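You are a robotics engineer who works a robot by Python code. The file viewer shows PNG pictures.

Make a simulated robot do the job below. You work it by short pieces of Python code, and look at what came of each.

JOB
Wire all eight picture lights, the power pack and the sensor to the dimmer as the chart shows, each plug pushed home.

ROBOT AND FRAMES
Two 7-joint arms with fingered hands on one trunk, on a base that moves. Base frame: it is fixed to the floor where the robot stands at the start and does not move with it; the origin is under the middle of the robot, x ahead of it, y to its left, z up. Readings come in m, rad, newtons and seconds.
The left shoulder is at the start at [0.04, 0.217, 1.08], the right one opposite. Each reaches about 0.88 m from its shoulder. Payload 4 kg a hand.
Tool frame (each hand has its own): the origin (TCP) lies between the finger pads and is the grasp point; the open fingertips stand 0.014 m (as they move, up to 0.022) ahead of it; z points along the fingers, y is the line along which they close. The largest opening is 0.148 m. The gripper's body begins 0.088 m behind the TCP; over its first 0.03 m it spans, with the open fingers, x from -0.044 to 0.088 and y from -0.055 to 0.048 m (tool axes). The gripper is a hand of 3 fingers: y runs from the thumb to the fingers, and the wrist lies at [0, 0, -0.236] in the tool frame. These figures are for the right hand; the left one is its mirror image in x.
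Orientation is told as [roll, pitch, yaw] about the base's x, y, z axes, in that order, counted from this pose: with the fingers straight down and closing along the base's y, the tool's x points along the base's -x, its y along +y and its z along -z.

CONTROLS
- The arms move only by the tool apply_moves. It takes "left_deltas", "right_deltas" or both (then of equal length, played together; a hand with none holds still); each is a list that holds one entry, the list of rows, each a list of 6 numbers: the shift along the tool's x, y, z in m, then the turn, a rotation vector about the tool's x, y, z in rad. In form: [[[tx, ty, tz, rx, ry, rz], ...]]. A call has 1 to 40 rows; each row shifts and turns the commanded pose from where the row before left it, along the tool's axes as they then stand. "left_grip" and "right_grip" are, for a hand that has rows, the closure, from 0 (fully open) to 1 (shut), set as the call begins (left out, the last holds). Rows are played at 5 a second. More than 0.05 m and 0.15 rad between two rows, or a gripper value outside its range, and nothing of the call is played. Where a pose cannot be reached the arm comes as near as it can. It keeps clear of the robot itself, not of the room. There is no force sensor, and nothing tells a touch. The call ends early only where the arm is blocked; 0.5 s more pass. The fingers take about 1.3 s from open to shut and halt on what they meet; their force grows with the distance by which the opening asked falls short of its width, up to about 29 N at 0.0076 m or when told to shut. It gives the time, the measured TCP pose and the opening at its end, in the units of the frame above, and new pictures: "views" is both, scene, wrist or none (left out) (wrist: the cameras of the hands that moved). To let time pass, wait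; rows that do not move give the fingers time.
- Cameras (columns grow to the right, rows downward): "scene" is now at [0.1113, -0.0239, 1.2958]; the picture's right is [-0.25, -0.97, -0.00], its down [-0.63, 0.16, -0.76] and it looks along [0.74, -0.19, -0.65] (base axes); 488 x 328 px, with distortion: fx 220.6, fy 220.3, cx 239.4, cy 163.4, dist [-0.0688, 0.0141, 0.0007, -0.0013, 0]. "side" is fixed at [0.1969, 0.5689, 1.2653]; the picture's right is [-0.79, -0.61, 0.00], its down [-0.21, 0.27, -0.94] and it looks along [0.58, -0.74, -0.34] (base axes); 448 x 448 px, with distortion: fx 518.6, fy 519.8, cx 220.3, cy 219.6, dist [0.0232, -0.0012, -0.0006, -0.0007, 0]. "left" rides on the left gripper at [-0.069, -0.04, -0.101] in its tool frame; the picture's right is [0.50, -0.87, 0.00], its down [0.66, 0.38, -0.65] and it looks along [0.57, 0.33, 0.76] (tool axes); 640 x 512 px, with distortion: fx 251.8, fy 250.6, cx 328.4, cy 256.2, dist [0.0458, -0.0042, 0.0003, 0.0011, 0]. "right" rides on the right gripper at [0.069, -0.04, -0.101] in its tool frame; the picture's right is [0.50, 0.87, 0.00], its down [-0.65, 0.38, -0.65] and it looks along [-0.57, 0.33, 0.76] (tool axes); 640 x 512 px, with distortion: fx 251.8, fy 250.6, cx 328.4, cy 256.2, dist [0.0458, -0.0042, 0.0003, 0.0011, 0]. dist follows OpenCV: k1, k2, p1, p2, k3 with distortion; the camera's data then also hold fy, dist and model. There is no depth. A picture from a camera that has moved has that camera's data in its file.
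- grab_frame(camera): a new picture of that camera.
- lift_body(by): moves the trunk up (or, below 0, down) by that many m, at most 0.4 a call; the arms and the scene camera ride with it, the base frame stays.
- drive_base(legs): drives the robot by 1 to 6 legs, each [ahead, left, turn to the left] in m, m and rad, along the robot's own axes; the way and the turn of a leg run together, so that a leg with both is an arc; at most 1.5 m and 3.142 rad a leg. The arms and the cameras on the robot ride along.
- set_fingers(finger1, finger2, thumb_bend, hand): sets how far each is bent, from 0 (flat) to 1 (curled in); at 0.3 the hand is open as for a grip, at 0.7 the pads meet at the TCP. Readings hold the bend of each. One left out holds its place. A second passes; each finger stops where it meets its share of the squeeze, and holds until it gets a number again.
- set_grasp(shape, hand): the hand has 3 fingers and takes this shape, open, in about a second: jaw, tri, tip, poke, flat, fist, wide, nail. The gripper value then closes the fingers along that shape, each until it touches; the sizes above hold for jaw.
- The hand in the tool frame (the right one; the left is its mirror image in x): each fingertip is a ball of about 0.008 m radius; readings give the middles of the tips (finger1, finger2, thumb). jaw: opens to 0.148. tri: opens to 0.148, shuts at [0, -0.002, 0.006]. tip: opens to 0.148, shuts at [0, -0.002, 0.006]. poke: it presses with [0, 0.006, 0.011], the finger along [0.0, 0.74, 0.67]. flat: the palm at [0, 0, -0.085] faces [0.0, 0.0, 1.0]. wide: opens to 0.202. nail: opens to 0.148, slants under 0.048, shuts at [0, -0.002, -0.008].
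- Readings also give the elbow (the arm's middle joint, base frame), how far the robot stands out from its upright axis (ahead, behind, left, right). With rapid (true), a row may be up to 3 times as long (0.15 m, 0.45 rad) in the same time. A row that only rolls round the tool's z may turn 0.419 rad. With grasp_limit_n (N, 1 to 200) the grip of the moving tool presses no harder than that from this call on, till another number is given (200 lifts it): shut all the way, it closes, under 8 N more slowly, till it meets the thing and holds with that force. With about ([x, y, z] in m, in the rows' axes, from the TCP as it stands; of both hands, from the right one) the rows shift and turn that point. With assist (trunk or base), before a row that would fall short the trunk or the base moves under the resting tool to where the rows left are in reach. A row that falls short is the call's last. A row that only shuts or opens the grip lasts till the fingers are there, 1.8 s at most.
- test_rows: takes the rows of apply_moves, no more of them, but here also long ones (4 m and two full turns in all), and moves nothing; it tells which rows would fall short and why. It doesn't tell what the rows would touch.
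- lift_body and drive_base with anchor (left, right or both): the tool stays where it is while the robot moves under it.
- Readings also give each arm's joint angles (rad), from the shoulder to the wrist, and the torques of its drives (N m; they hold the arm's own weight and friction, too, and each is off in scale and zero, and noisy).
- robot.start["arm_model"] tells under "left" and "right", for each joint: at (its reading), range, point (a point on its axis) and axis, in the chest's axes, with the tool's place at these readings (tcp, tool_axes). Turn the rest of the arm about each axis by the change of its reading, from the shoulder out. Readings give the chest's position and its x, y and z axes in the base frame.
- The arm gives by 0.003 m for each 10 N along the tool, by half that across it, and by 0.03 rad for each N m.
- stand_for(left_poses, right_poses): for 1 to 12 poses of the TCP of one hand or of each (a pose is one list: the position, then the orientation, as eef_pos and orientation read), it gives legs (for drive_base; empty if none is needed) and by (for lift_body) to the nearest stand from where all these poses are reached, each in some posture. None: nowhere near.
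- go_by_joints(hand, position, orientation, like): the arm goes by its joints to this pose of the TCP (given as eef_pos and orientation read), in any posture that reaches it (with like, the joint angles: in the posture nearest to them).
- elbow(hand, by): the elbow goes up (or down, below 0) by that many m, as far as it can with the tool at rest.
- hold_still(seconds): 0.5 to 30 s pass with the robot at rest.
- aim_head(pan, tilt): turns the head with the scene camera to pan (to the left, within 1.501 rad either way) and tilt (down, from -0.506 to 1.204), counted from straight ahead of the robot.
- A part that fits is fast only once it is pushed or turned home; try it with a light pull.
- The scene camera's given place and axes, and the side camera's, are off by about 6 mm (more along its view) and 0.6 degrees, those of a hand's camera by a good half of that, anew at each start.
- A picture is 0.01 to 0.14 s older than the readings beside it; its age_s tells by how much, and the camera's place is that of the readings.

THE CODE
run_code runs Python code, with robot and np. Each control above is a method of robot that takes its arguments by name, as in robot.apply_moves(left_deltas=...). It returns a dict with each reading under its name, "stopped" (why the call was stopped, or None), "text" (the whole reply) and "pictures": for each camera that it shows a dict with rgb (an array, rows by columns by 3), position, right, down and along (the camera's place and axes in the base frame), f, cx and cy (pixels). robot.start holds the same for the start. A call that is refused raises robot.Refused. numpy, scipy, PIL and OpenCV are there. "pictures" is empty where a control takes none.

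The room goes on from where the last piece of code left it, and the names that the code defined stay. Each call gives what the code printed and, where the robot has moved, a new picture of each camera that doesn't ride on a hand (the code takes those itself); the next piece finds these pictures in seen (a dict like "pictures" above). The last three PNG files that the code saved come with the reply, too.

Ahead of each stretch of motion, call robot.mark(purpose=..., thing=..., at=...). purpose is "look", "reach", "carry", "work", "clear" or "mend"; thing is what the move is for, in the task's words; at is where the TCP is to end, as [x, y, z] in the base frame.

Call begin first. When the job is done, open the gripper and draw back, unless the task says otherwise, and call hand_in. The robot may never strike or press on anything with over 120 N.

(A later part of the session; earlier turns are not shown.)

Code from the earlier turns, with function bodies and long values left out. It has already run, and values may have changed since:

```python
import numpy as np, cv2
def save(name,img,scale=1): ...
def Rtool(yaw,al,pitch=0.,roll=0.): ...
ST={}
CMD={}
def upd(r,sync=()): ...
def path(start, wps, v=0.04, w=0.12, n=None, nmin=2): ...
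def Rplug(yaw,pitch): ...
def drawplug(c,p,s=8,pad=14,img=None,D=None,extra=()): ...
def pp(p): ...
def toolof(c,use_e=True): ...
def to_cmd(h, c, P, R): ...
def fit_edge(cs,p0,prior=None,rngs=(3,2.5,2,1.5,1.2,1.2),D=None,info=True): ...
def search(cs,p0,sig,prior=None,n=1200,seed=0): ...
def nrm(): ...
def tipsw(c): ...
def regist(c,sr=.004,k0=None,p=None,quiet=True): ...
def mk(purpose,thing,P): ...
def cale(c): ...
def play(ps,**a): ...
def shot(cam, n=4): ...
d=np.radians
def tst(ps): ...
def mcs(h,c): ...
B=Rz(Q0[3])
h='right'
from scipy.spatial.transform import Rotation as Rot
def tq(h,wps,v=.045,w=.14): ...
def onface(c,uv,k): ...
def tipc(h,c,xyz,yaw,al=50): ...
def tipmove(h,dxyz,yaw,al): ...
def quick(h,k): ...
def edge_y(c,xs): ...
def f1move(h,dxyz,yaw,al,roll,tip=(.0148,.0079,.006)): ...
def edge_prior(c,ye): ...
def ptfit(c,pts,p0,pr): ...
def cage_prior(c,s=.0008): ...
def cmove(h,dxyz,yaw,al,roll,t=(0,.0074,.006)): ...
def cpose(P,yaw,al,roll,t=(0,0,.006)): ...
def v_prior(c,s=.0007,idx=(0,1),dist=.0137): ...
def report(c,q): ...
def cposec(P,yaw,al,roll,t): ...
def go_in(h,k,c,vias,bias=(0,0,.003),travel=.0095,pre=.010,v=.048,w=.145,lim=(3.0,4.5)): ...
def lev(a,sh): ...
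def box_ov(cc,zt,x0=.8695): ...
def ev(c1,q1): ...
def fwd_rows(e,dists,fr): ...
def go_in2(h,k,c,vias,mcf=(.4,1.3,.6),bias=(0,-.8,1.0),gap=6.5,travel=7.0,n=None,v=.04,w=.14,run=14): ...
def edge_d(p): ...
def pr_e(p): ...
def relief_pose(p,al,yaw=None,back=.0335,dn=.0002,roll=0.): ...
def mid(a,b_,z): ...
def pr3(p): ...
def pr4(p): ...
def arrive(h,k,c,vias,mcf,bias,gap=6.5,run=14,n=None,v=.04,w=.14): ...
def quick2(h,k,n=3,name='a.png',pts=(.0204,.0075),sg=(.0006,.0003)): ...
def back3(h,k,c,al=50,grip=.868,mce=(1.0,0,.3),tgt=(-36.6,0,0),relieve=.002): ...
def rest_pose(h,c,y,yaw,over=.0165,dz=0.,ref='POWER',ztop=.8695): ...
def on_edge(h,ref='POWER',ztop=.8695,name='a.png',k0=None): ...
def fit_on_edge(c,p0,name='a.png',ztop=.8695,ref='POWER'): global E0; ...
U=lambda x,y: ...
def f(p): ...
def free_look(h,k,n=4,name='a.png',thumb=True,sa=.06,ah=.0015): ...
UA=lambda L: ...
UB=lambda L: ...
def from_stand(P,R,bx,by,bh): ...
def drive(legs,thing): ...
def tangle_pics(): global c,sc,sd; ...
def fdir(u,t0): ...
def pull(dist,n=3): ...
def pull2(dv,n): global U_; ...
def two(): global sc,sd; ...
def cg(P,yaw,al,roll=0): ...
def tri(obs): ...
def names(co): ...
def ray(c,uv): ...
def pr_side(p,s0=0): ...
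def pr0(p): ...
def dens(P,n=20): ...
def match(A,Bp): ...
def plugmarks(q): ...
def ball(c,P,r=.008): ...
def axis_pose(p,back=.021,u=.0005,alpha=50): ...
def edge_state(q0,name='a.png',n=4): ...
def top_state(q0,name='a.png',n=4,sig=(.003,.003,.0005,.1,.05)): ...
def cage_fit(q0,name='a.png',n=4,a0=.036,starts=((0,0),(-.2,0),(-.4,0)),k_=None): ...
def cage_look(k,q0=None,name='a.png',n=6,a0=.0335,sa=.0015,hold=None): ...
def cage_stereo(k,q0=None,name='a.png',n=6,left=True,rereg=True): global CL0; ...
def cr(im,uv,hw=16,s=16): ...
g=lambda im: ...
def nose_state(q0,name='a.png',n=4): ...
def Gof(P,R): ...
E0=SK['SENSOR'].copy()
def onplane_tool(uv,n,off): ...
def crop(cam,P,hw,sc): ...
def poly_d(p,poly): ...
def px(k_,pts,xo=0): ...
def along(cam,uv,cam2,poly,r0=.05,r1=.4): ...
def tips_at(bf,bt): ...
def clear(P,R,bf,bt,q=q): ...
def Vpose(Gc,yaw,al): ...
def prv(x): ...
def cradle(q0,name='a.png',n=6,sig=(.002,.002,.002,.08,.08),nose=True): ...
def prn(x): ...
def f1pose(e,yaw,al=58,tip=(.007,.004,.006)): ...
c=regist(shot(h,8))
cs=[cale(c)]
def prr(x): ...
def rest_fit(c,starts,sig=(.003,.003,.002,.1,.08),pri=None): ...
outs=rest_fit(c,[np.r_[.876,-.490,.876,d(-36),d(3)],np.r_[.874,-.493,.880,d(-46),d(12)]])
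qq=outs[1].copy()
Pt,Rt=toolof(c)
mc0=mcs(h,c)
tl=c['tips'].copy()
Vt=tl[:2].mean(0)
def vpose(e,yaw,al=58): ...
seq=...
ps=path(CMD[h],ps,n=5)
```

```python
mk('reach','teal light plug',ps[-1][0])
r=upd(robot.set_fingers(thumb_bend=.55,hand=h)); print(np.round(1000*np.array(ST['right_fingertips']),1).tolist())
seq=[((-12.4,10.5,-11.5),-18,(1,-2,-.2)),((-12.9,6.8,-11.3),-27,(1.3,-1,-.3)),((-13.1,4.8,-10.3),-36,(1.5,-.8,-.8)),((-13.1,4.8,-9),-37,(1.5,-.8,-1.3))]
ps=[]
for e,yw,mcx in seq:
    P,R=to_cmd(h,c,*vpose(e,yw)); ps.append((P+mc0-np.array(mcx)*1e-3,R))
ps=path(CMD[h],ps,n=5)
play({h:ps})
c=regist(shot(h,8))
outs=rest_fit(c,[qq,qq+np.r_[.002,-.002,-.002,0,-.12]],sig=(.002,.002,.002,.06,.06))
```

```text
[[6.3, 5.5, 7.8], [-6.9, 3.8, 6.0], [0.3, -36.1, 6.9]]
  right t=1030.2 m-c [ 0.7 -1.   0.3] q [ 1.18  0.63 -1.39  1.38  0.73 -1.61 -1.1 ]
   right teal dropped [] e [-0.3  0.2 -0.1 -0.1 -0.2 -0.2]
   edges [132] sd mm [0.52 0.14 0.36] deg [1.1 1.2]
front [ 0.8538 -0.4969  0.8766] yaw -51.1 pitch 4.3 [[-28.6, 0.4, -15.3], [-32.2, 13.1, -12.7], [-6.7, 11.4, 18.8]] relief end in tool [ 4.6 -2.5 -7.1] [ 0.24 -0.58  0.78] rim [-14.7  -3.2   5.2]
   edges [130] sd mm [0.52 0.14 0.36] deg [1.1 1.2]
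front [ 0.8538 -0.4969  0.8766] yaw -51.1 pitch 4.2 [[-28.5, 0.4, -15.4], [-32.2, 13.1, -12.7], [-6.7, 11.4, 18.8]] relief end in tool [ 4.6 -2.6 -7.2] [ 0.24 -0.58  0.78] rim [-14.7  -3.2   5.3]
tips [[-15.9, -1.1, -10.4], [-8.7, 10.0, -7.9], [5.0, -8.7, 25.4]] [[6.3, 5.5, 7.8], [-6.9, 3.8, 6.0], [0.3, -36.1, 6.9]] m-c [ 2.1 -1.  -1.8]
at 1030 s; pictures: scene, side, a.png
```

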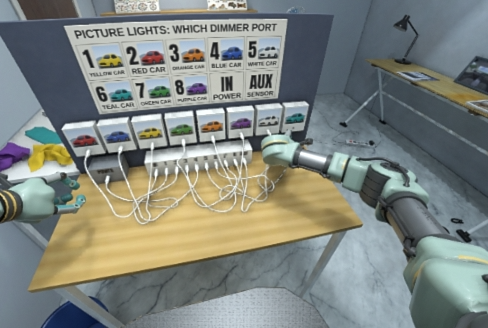

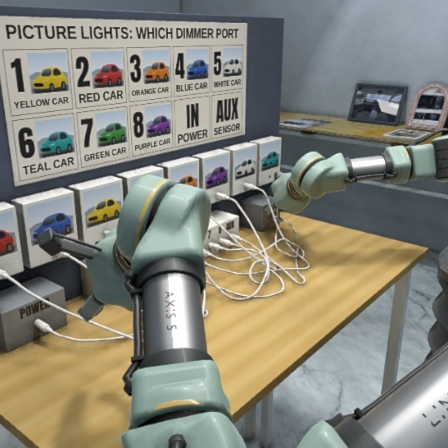

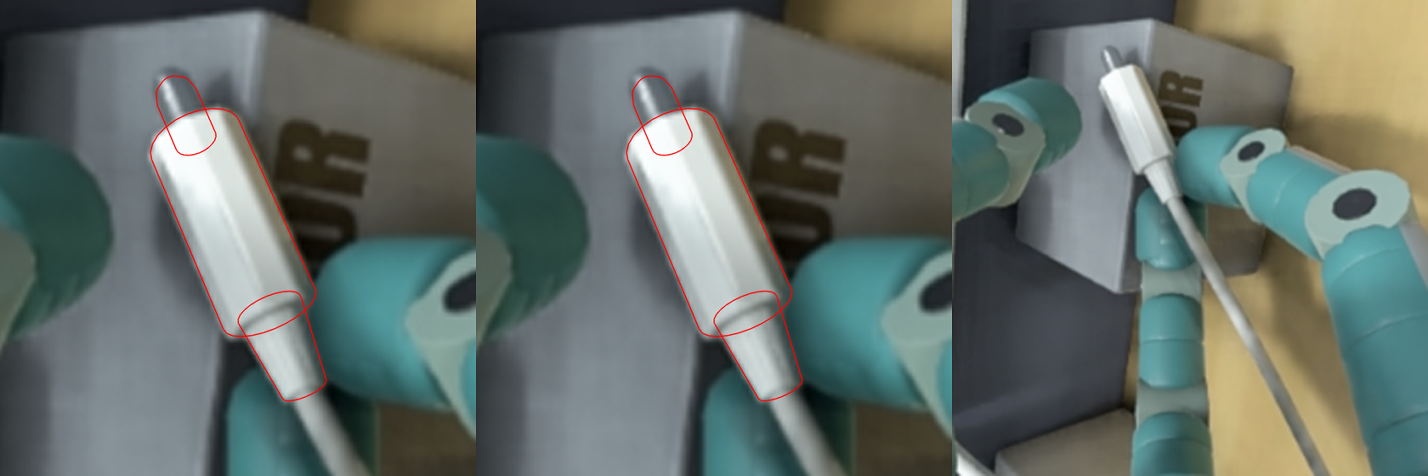

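```python
c=regist(shot(h,24)); cs=[cale(c)]; Pt,Rt=toolof(c); T_=tipsw(c); qq=outs[0].copy()
def prG(x):
    Rp=Rplug(x[3],x[4]); e=(T_[:2]-x[:3])@Rp
    return np.array([(np.hypot(*e[0,1:])-np.hypot(*e[1,1:]))/.0004,(np.hypot(*e[0,1:])-.0125)/.002])
def prN(x): return np.array([(x[2]-qq[2])/.02])
v=qq[:3]-cs[0]['position']; v/=np.linalg.norm(v)
Xp=Rplug(qq[3],qq[4])[:,0]; tail=qq[:3]-.033*Xp; vt=tail-cs[0]['position']; vt/=np.linalg.norm(vt)
def from2(f,t):
    X=(f-t)/np.linalg.norm(f-t); return np.r_[f,np.arctan2(X[1],X[0]),np.arcsin(X[2])]
res=[]
for nm,p0,pri in [('free',qq,prN),('G tilt',from2(qq[:3],tail+.008*vt),prG),('G tilt free',from2(qq[:3],tail+.008*vt),prN),('G shift',from2(qq[:3]+.008*v,tail+.008*vt),prG)]:
    x=fit_edge(cs,p0,pri,rngs=(2,1.5,1.2,1.2)); res.append(x); X=Rplug(x[3],x[4])[:,0]
    print(nm,pp(x), np.round((T_-x[:3])@Rplug(x[3],x[4])*1000,1).tolist(),'front rel',np.round((x[:3]-E0)@B*1e3,1))
ims=[drawplug(cs[0],x,s=8,pad=8) for x in res]
save('a.png',np.hstack([cv2.resize(i,(400,400)) for i in ims]))
save('b.png',cv2.resize((255*(c['rgb'][150:300,270:390]/255.)**1.0).astype(np.uint8),(840,1050),interpolation=cv2.INTER_CUBIC))
```

```text
right teal dropped [] e [-0.3  0.2 -0.1 -0.1 -0.2 -0.2]
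   edges [130] sd mm [0.58 0.15 0.42] deg [1.1 1.1]
free front [ 0.8513 -0.4965  0.8784] yaw -50.7 pitch 4.1 [[-26.7, 2.3, -17.4], [-30.3, 15.0, -14.7], [-4.9, 13.2, 16.9]] front rel [ -1.  -21.9   8.9]
   edges [137] sd mm [0.89 0.12 0.72] deg [1.5 1.5]
G tilt front [ 0.8497 -0.4973  0.8803] yaw -63.9 pitch 17.7 [[-30.6, -1.8, -12.4], [-36.1, 9.7, -8.1], [-4.2, 13.2, 16.6]] front rel [ -2.6 -22.8  10.8]
   edges [130] sd mm [0.59 0.15 0.42] deg [1.1 1.1]
G tilt free front [ 0.8512 -0.4965  0.8784] yaw -50.7 pitch 4.2 [[-26.8, 2.3, -17.4], [-30.3, 15.0, -14.7], [-4.9, 13.2, 16.9]] front rel [ -1.  -21.9   8.9]
   edges [137] sd mm [0.89 0.12 0.72] deg [1.6 1.5]
G shift front [ 0.8496 -0.4973  0.8803] yaw -63.9 pitch 17.7 [[-30.6, -1.7, -12.5], [-36.1, 9.8, -8.2], [-4.1, 13.3, 16.6]] front rel [ -2.6 -22.8  10.8]
at 1030 s; pictures: a.png, b.png
```

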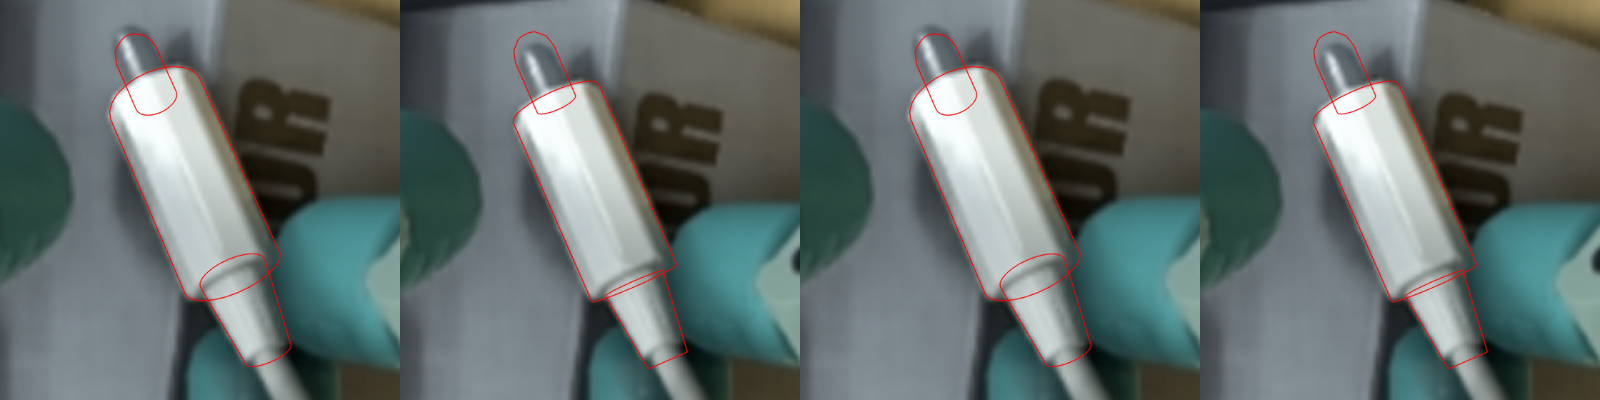

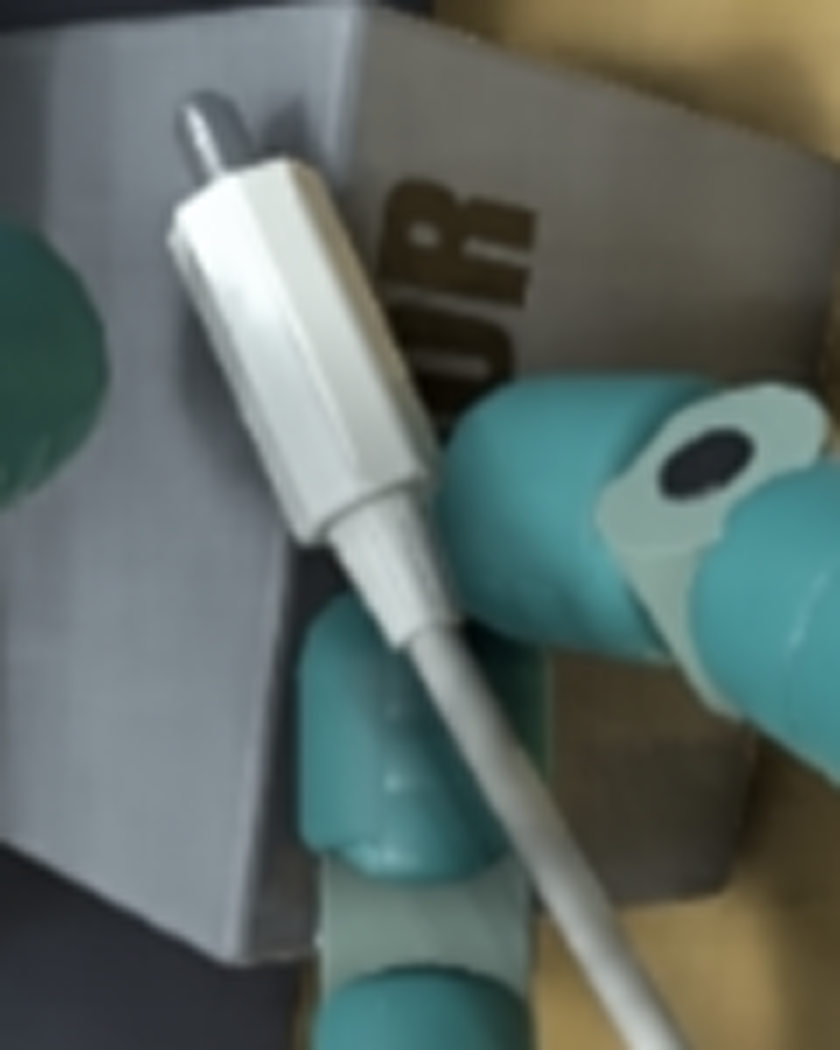

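```python
def closeup(name='a.png',n=6,box=(150,330,250,430),sc=5):
    c=regist(shot(h,n)); y0,y1,x0,x1=box
    save(name,cv2.resize(c['rgb'][y0:y1,x0:x1],None,fx=sc,fy=sc,interpolation=cv2.INTER_CUBIC))
    print('tips',np.round(c['tips']*1e3,1).tolist(),np.round((tipsw(c)-E0)@B*1e3,1).tolist(),'m-c',np.round(mcs(h,c)*1e3,1))
    return c
prev=c
r=upd(robot.set_fingers(thumb_bend=.61,hand=h))
c=closeup()
cs=[cale(c)]; T_=tipsw(c)
for nm,p0,pri in [('free',res[0],prN),('G',res[1],prG)]:
    x=search(cs,p0,(.001,.001,.001,.04,.04),pri,n=500); x=fit_edge(cs,x,pri,rngs=(2,1.5,1.2,1.2))
    print(nm,pp(x), np.round((T_-x[:3])@Rplug(x[3],x[4])*1000,1).tolist(),'front rel',np.round((x[:3]-E0)@B*1e3,1))
```

```text
right teal dropped [] e [-0.3  0.1 -0.1 -0.1 -0.3 -0.2]
tips [[6.3, 5.5, 7.8], [-6.9, 3.8, 6.0], [0.2, -24.6, 5.7]] [[-15.6, -1.0, -10.4], [-8.4, 10.2, -8.0], [-0.5, -4.2, 16.2]] m-c [ 2.4 -0.7 -1.9]
   edges [102] sd mm [0.64 0.15 0.47] deg [1.  1.1]
free front [ 0.8518 -0.4963  0.8781] yaw -50.4 pitch 3.8 [[-26.8, 2.2, -17.2], [-30.3, 14.9, -14.6], [-12.7, 11.5, 8.5]] front rel [ -0.4 -21.8   8.6]
   edges [110] sd mm [0.84 0.12 0.68] deg [1.4 1.4]
G front [ 0.8516 -0.4972  0.8788] yaw -61.6 pitch 15.4 [[-30.5, -2.1, -12.0], [-35.7, 9.6, -8.1], [-13.4, 9.3, 10.9]] front rel [ -0.7 -22.6   9.3]
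at 1031 s; pictures: scene, side, a.png
```

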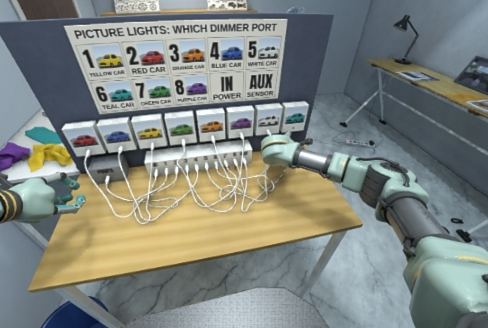

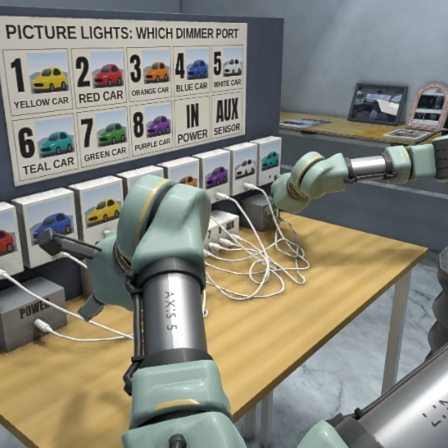

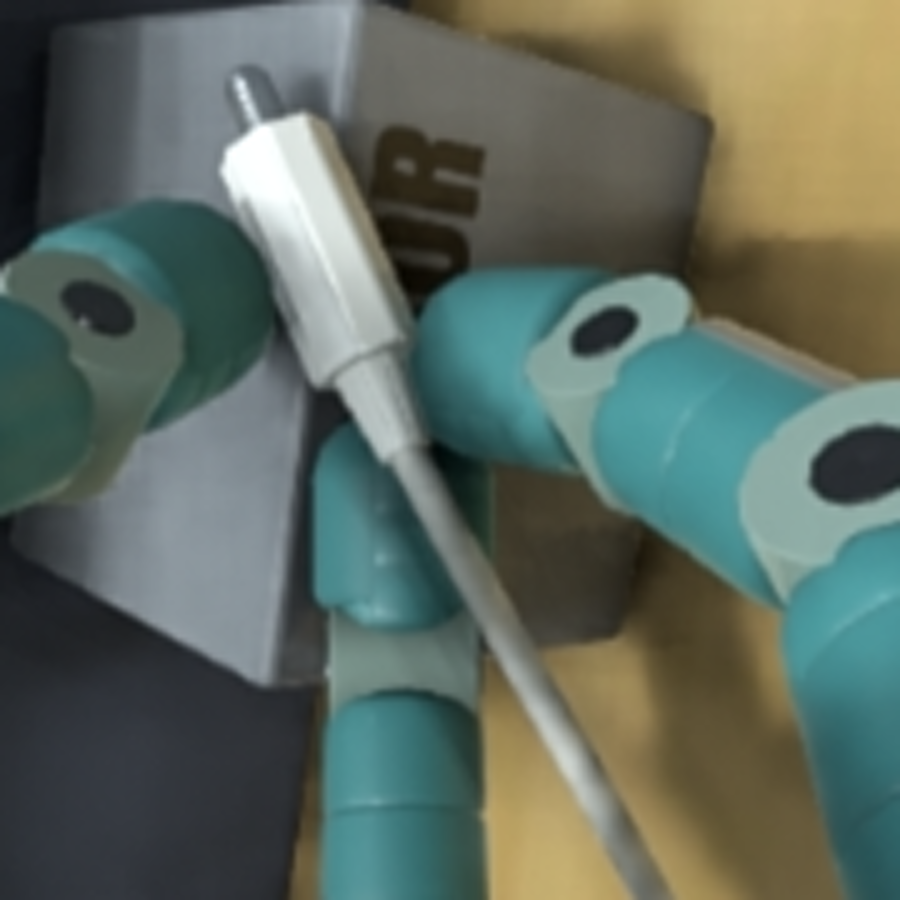

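```python
Pc,Rc=CMD[h]
ps=[(Pc+np.array([-.0005,0,z]),Rc) for z in (.004,.010,.014)]
mk('carry','teal light plug',ps[-1][0])
play({h:ps})
c=closeup('a.png',sc=4)
```

```text
right t=1032.2 m-c [ 2.6 -1.1  0.1] q [ 1.2   0.64 -1.38  1.4   0.76 -1.64 -1.11]
   right teal dropped [] e [-0.3 -0.3 -0.3  0.4 -0.3 -0. ]
tips [[6.3, 5.5, 7.8], [-6.9, 3.8, 6.0], [0.2, -24.6, 5.7]] [[-16.0, -1.5, 3.7], [-8.8, 9.6, 6.1], [-0.8, -4.8, 30.3]] m-c [ 2.5 -0.7 -1.9]
at 1032 s; pictures: scene, side, a.png
```

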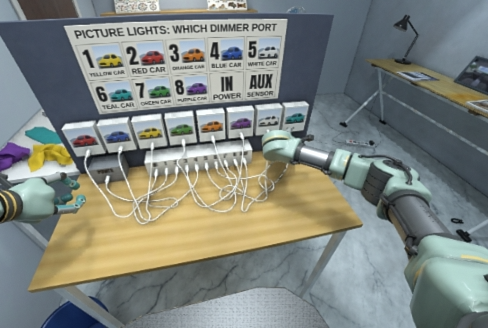

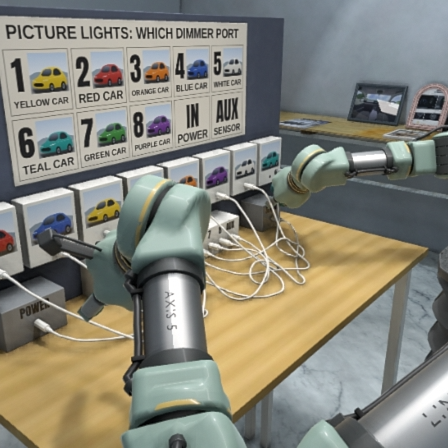

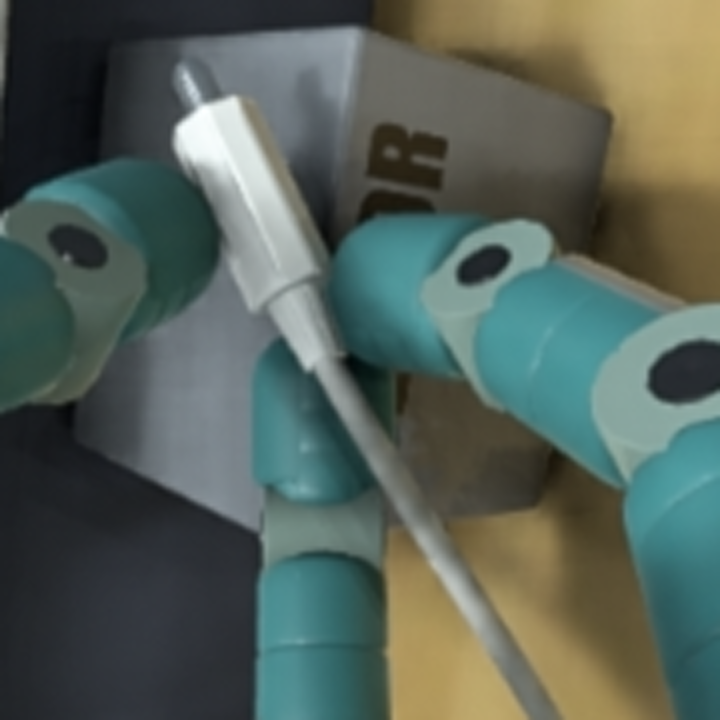

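```python
r=upd(robot.set_fingers(thumb_bend=.655,hand=h))
c=closeup('a.png',sc=4)
cs=[cale(c)]; T_=tipsw(c); Pt,Rt=toolof(c)
def prC(x):
    Rp=Rplug(x[3],x[4]); e=(T_-x[:3])@Rp
    return np.array([(np.hypot(*e[0,1:])-np.hypot(*e[1,1:]))/.001,(np.hypot(*e[0,1:])-.0125)/.002])
outs=[]
for u in [(.35,-.35,.87),(.1,-.4,.9)]:
    u=np.array(u)/np.linalg.norm(u); t=Pt+Rt@np.array([0,-.005,.004]); p0=from2(t+Rt@u*.029,t)
    x=search(cs,p0,(.003,.003,.003,.12,.12),prC,n=1500); x=fit_edge(cs,x,prC,rngs=(2,1.5,1.2,1.2)); outs.append(x)
    print(pp(x), np.round((T_-x[:3])@Rplug(x[3],x[4])*1000,1).tolist(),'axis in tool',np.round(Rt.T@Rplug(x[3],x[4])[:,0],2))
save('b.png',np.hstack([drawplug(cs[0],x,pad=14) for x in outs]))
```

```text
right teal dropped [] e [-0.3 -0.3 -0.2  0.3 -0.3 -0. ]
tips [[6.7, 1.9, 5.5], [-6.9, 3.8, 6.0], [0.2, -17.5, 4.6]] [[-16.2, -2.2, 8.2], [-8.8, 9.2, 6.3], [-4.7, -2.4, 25.1]] m-c [ 2.5 -1.2 -1.7]
   edges [107] sd mm [1.   0.29 0.71] deg [1.4 1.4]
front [ 0.8522 -0.5005  0.8896] yaw -65.9 pitch 8.0 [[-29.8, -4.4, -7.9], [-37.1, 7.2, -8.8], [-22.3, 5.9, 8.1]] axis in tool [ 0.48 -0.58  0.66]
   edges [87] sd mm [0.85 0.21 0.63] deg [0.9 1. ]
front [ 0.8593 -0.5009  0.8875] yaw -59.2 pitch 4.1 [[-33.3, -7.0, -7.5], [-39.1, 5.4, -9.0], [-25.7, 2.6, 8.9]] axis in tool [ 0.38 -0.55  0.74]
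at 1034 s; pictures: scene, side, a.png, b.png
```

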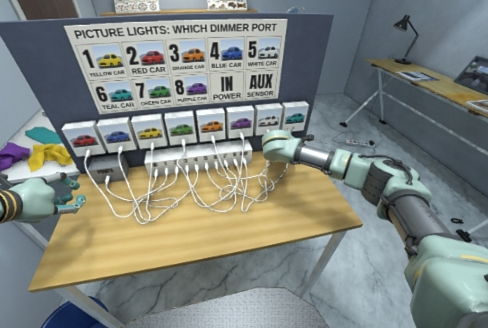

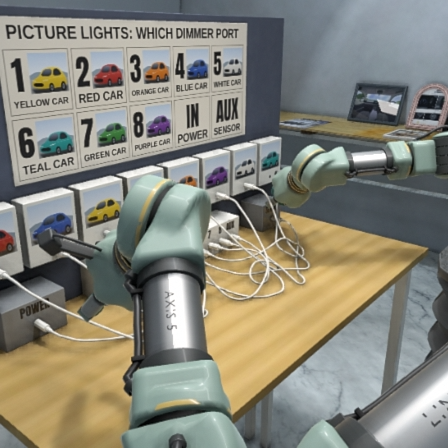

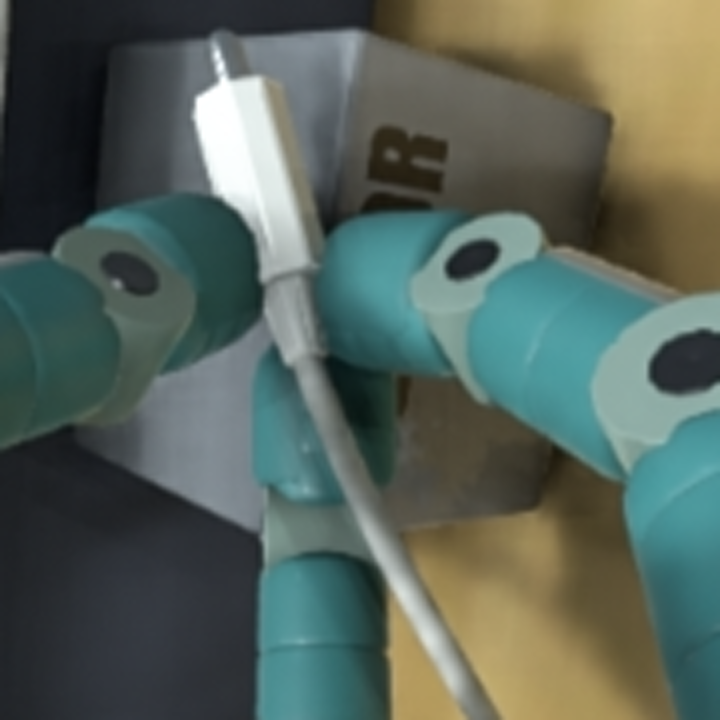

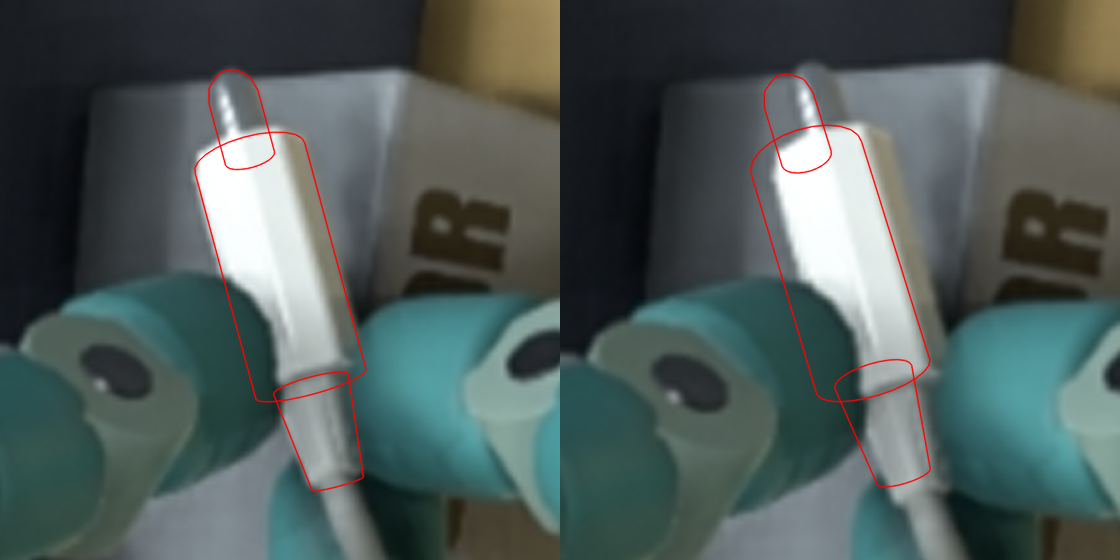

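```python
r=upd(robot.set_fingers(thumb_bend=.69,hand=h))
c=closeup('a.png',sc=4)
def cage_try(c,us,a=.031,name='b.png'):
    global T_
    cs=[cale(c)]; T_=tipsw(c); Pt,Rt=toolof(c); outs=[]
    def prC(x):
        Rp=Rplug(x[3],x[4]); e=(T_-x[:3])@Rp
        return np.array([e[:,1].mean()/.001,e[:,2].mean()/.0012])
    for u in us:
        u=np.array(u)/np.linalg.norm(u); t=T_.mean(0); p0=from2(t+Rt@u*a,t)
        x=search(cs,p0,(.0025,.0025,.0025,.1,.1),prC,n=1800); x=fit_edge(cs,x,prC,rngs=(2,1.5,1.2,1.2)); outs.append(x)
        print(pp(x), np.round((T_-x[:3])@Rplug(x[3],x[4])*1000,1).tolist(),'axis in tool',np.round(Rt.T@Rplug(x[3],x[4])[:,0],2))
    save(name,np.hstack([drawplug(cs[0],x,pad=14) for x in outs]),.85)
    return outs
outs=cage_try(c,[(.3,-.35,.87),(.1,-.15,.9),(.4,-.5,.75)])
```

```text
right teal dropped [] e [-0.3 -0.3 -0.3  0.4 -0.4 -0. ]
tips [[8.0, 5.2, 6.8], [-6.9, 3.8, 6.0], [-0.2, -10.4, 8.8]] [[-17.5, -2.8, 4.6], [-8.8, 9.3, 6.3], [-4.6, -1.9, 16.8]] m-c [ 2.5 -1.1 -1.8]
   edges [93] sd mm [0.98 0.25 0.8 ] deg [1.3 1.1]
front [ 0.856  -0.5057  0.8777] yaw -68.8 pitch -4.5 [[-33.8, -8.9, -6.2], [-41.8, 3.8, -5.2], [-30.7, 3.4, 6.2]] axis in tool [ 0.53 -0.38  0.76]
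   edges [91] sd mm [1.02 0.25 0.84] deg [1.4 1.2]
front [ 0.856  -0.5057  0.8776] yaw -68.7 pitch -4.5 [[-33.9, -8.9, -6.2], [-41.8, 3.8, -5.2], [-30.7, 3.4, 6.3]] axis in tool [ 0.53 -0.38  0.76]
   edges [104] sd mm [0.77 0.23 0.65] deg [1.2 1.2]
front [ 0.8488 -0.5048  0.8827] yaw -79.5 pitch 0.7 [[-29.9, -8.2, -8.2], [-40.0, 2.8, -6.5], [-28.0, 4.6, 4.0]] axis in tool [ 0.68 -0.4   0.62]
at 1035 s; pictures: scene, side, a.png, b.png
```

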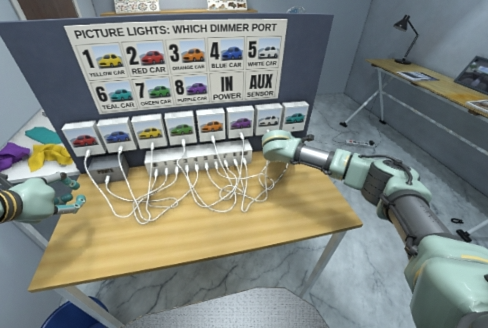

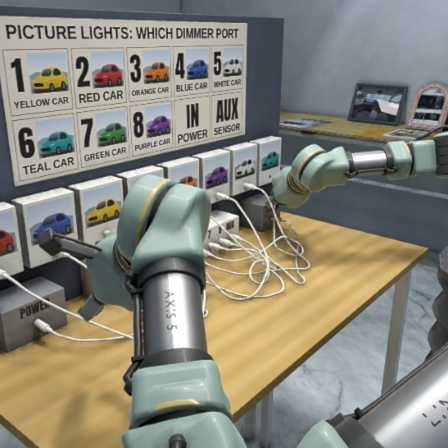

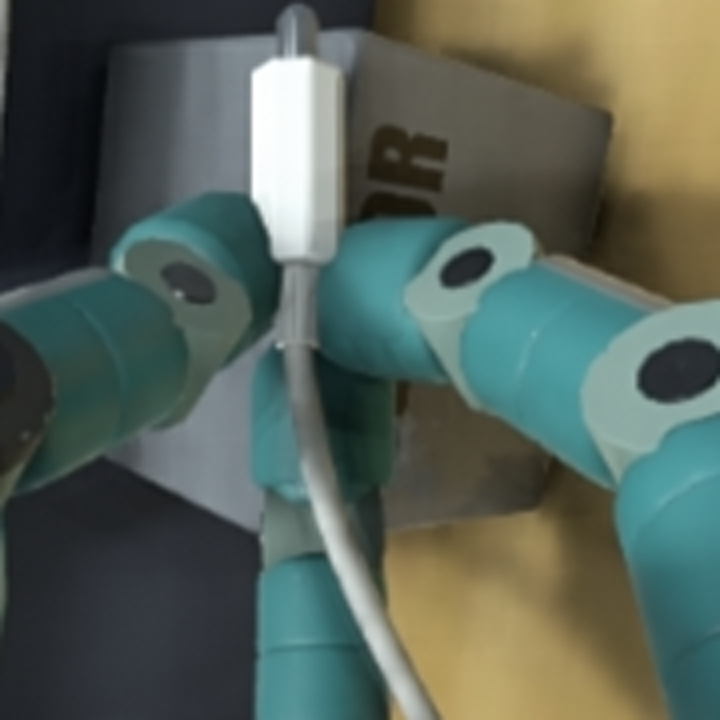

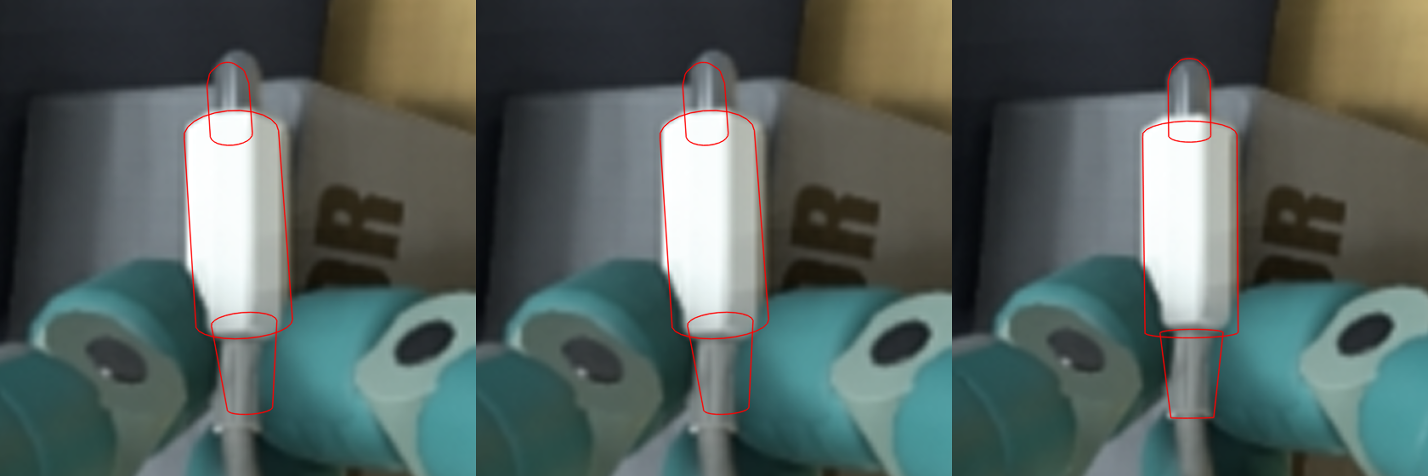

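```python
r=upd(robot.set_fingers(thumb_bend=.715,hand=h))
c=closeup('a.png',sc=4)
outs=cage_try(c,[(.3,-.2,.9),(.05,-.05,1),(.6,-.35,.7)])
```

```text
right teal dropped [] e [-0.3 -0.3 -0.2  0.3 -0.3 -0. ]
tips [[7.7, 4.7, 7.3], [-8.3, 5.0, 6.6], [0.0, -7.5, 5.0]] [[-16.7, -3.0, 4.8], [-8.1, 10.5, 4.9], [-8.6, 0.6, 16.4]] m-c [ 2.5 -1.2 -1.7]
   edges [97] sd mm [1.36 0.38 1.16] deg [3.2 2.9]
front [ 0.8411 -0.5012  0.8861] yaw -84.4 pitch 24.4 [[-27.1, -2.7, -0.6], [-38.2, 7.6, 4.5], [-24.7, 5.9, 11.0]] axis in tool [ 0.67 -0.68  0.3 ]
   edges [24] sd mm [1.14 0.32 1.2 ] deg [1.4 1.1]
front [ 0.86   -0.4962  0.86  ] yaw -53.4 pitch -30.7 [[-32.7, -7.9, -2.8], [-37.3, 7.2, -5.4], [-36.7, 0.7, 8.3]] axis in tool [ 0.24 -0.01  0.97]
   edges [100] sd mm [0.92 0.35 0.72] deg [1.4 1.5]
front [ 0.853  -0.5099  0.879 ] yaw -69.7 pitch 6.4 [[-36.9, -4.6, -0.6], [-46.1, 8.4, 0.6], [-36.0, 4.3, 11.0]] axis in tool [ 0.54 -0.54  0.65]
at 1036 s; pictures: scene, side, a.png, b.png
```

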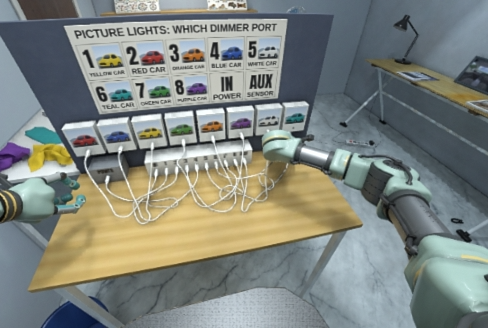

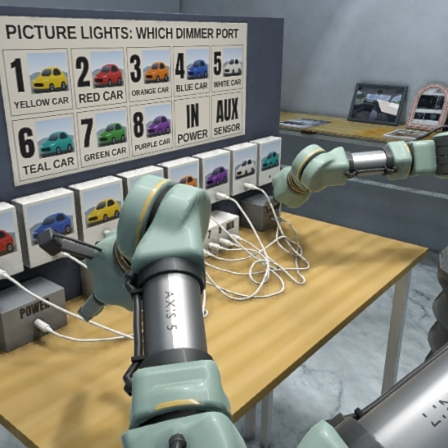

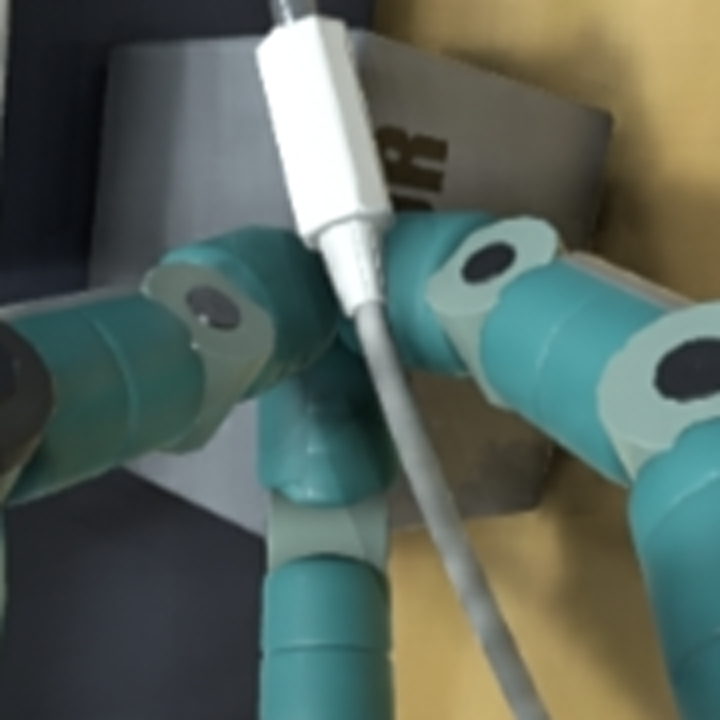

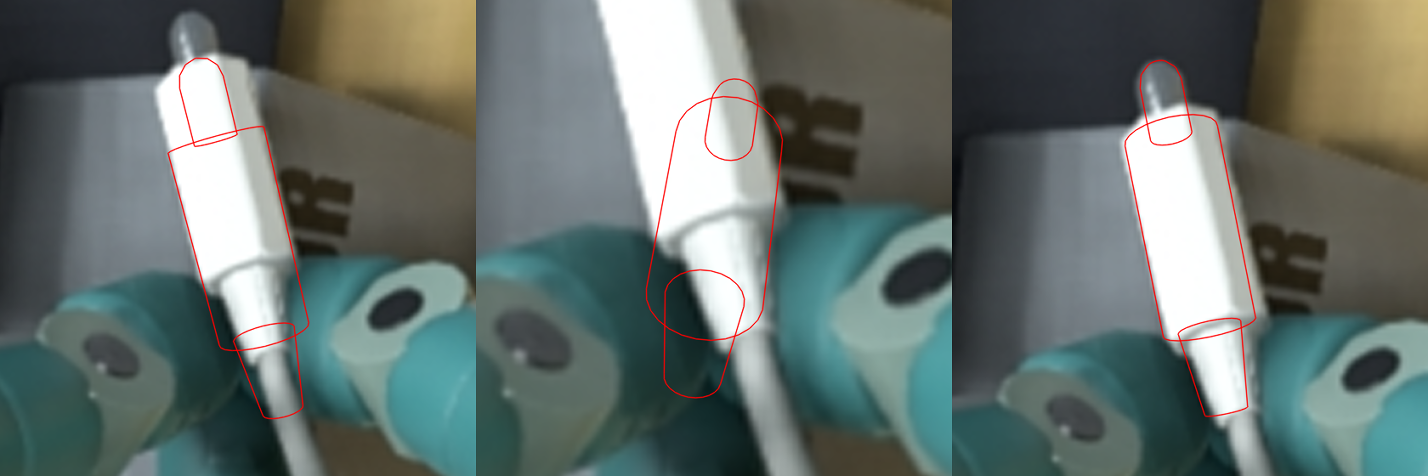

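```python
c=regist(shot(h,16)); cs=[cale(c)]; Pt,Rt=toolof(c); T_=tipsw(c)
def rayp(uv,dist):
    v=np.array(ray(cs[0],np.array(uv,float))).ravel()[-3:]; return cs[0]['position']+v/np.linalg.norm(v)*dist
uvF=(250+300/4,150+22/4); uvT=(250+366/4,150+305/4)
outs=[]
for dF,dT in [(.128,.116),(.122,.112),(.135,.122)]:
    p0=from2(rayp(uvF,dF),rayp(uvT,dT)); prN=lambda x,p0=p0: np.array([(x[2]-p0[2])/.02])
    x=search(cs,p0,(.0015,.0015,.0015,.05,.05),prN,n=900); x=fit_edge(cs,x,prN,rngs=(2,1.5,1.2,1.2)); outs.append(x); X=Rplug(x[3],x[4])[:,0]
    print(pp(x), np.round((T_-x[:3])@Rplug(x[3],x[4])*1000,1).tolist(),'relief end in tool',np.round(Rt.T@(x[:3]-.036*X-Pt)*1e3,1),np.round(Rt.T@X,2),'front',np.round((x[:3]-E0)@B*1e3,1))
save('b.png',np.hstack([drawplug(cs[0],x,pad=14) for x in outs]),.85)
s=shot('scene',12); sd=shot('side',12)
a,ka=crop(s,[.80,-.42,.84],36,9); b,kb=crop(sd,[.81,-.43,.86],46,7)
save('a.png',np.hstack([cv2.resize(c['rgb'],(810,648)),cv2.resize(b,(648,648))]))
```

```text
right teal dropped [] e [-0.3 -0.3 -0.2  0.3 -0.3 -0. ]
   edges [127] sd mm [0.75 0.24 0.61] deg [0.8 0.9]
front [ 0.8463 -0.5083  0.8846] yaw -62.5 pitch 1.7 [[-32.7, 5.3, -9.3], [-40.2, 19.4, -8.9], [-31.6, 14.2, 2.2]] relief end in tool [10.9 -0.1 -2.3] [ 0.43 -0.5   0.75] front [ -5.6 -33.9  15.1]
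   edges [127] sd mm [0.75 0.24 0.6 ] deg [0.8 0.9]
front [ 0.8463 -0.5083  0.8846] yaw -62.4 pitch 1.7 [[-32.7, 5.3, -9.3], [-40.2, 19.4, -9.0], [-31.6, 14.2, 2.2]] relief end in tool [10.9 -0.2 -2.3] [ 0.43 -0.5   0.75] front [ -5.6 -33.9  15.1]
   edges [125] sd mm [0.75 0.24 0.61] deg [0.8 1. ]
front [ 0.8463 -0.5083  0.8846] yaw -62.5 pitch 1.7 [[-32.7, 5.2, -9.3], [-40.2, 19.4, -8.9], [-31.6, 14.2, 2.3]] relief end in tool [10.9 -0.1 -2.3] [ 0.43 -0.5   0.75] front [ -5.7 -33.9  15.1]
242 125 9
228 169 7
at 1036 s; pictures: b.png, a.png
```

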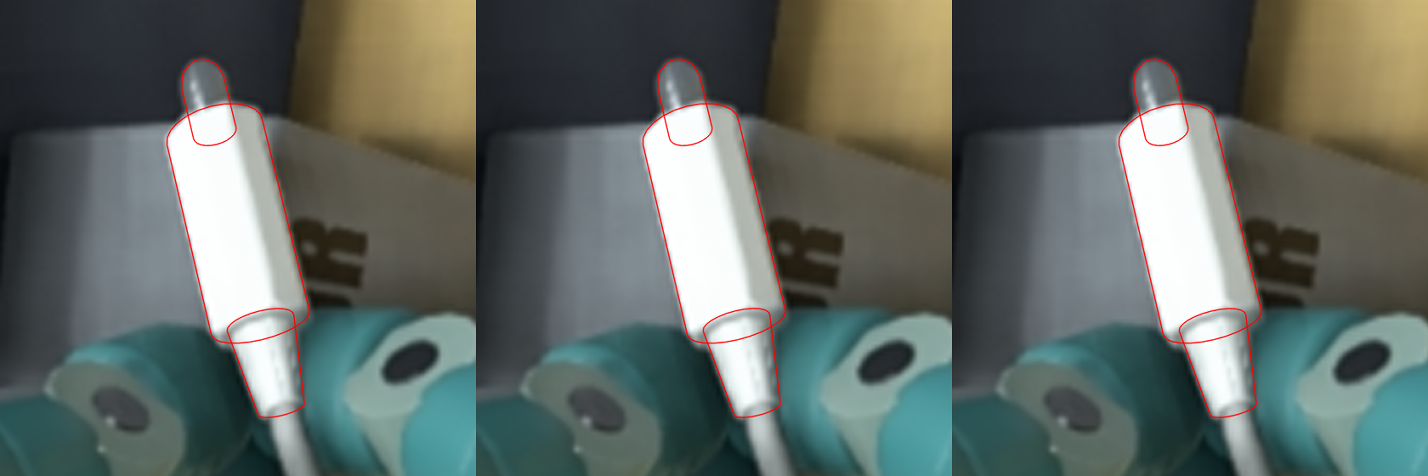

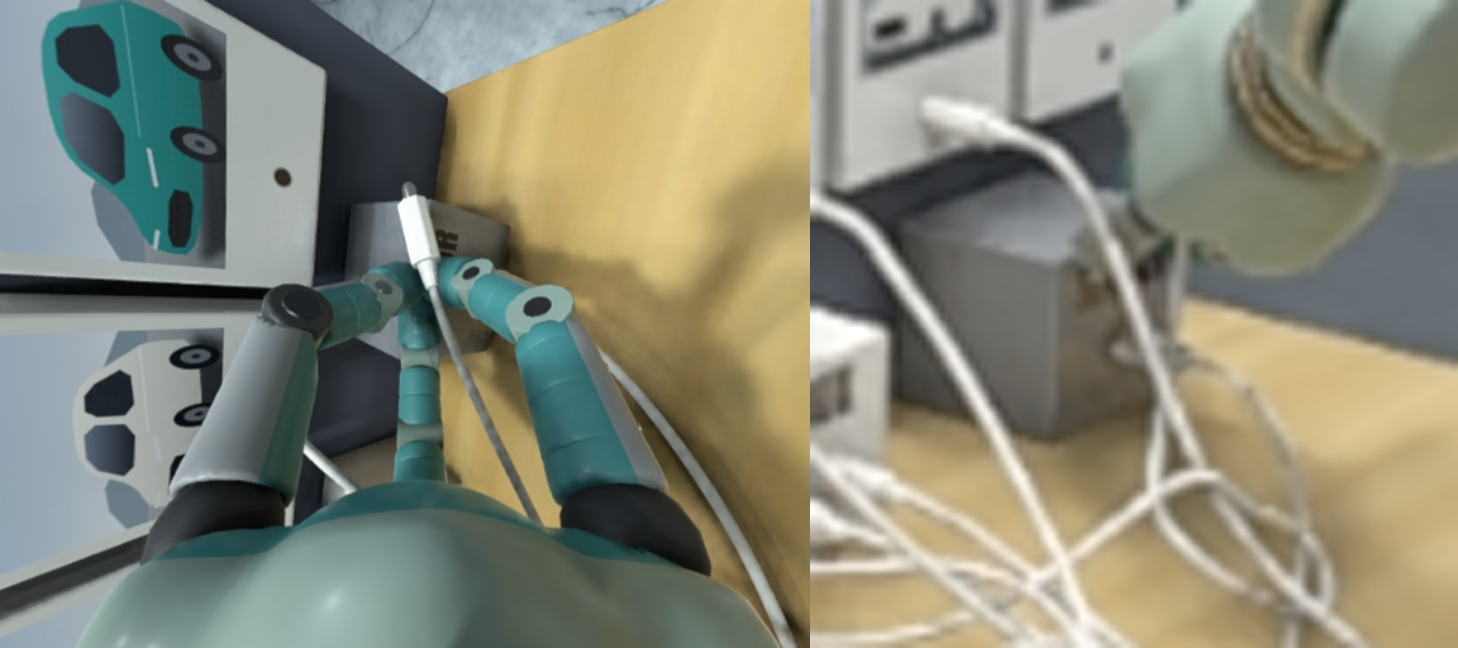

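```python
qq=outs[0].copy(); mc0=mcs(h,c)
f1t=np.array([.0077,.0047,.0073])
def f1w(P,yaw,al):
    R=Rtool(d(yaw),d(al)); return to_cmd(h,c,np.array(P)-R@f1t,R)
print(np.round(T_[0],4))
wps=[f1w([.805,-.495,.868],-42,56),f1w([.765,-.518,.838],-50,48),f1w([.748,-.526,.816],-55,36),f1w([.746,-.527,.8115],-56,26)]
ps=path(CMD[h],wps,v=.016,w=.07)
print(len(ps)); tst({h:ps})
mk('mend','teal light plug',ps[-1][0])
play({h:ps})
c=regist(shot(h,6)); print(np.round(tipsw(c),4))
save('a.png',c['rgb'],1.5)
```

```text
[ 0.836  -0.4772  0.8743]
13
13 rows: every row is in reach
right fingertips at the last pose, as now bent (base frame): [[0.745, -0.527, 0.812], [0.759, -0.518, 0.812], [0.758, -0.53, 0.819]]
  right t=1039.4 m-c [ 1.6 -1.4 -0.9] q [ 1.15  0.72 -1.17  1.26  1.38 -1.85 -1.1 ]
   right  dropped [] e [0. 0. 0. 0. 0. 0.]
[[ 0.7437 -0.5268  0.8119]
 [ 0.7566 -0.5173  0.8123]
 [ 0.7557 -0.5307  0.8192]]
at 1039 s; pictures: scene, side, a.png
```

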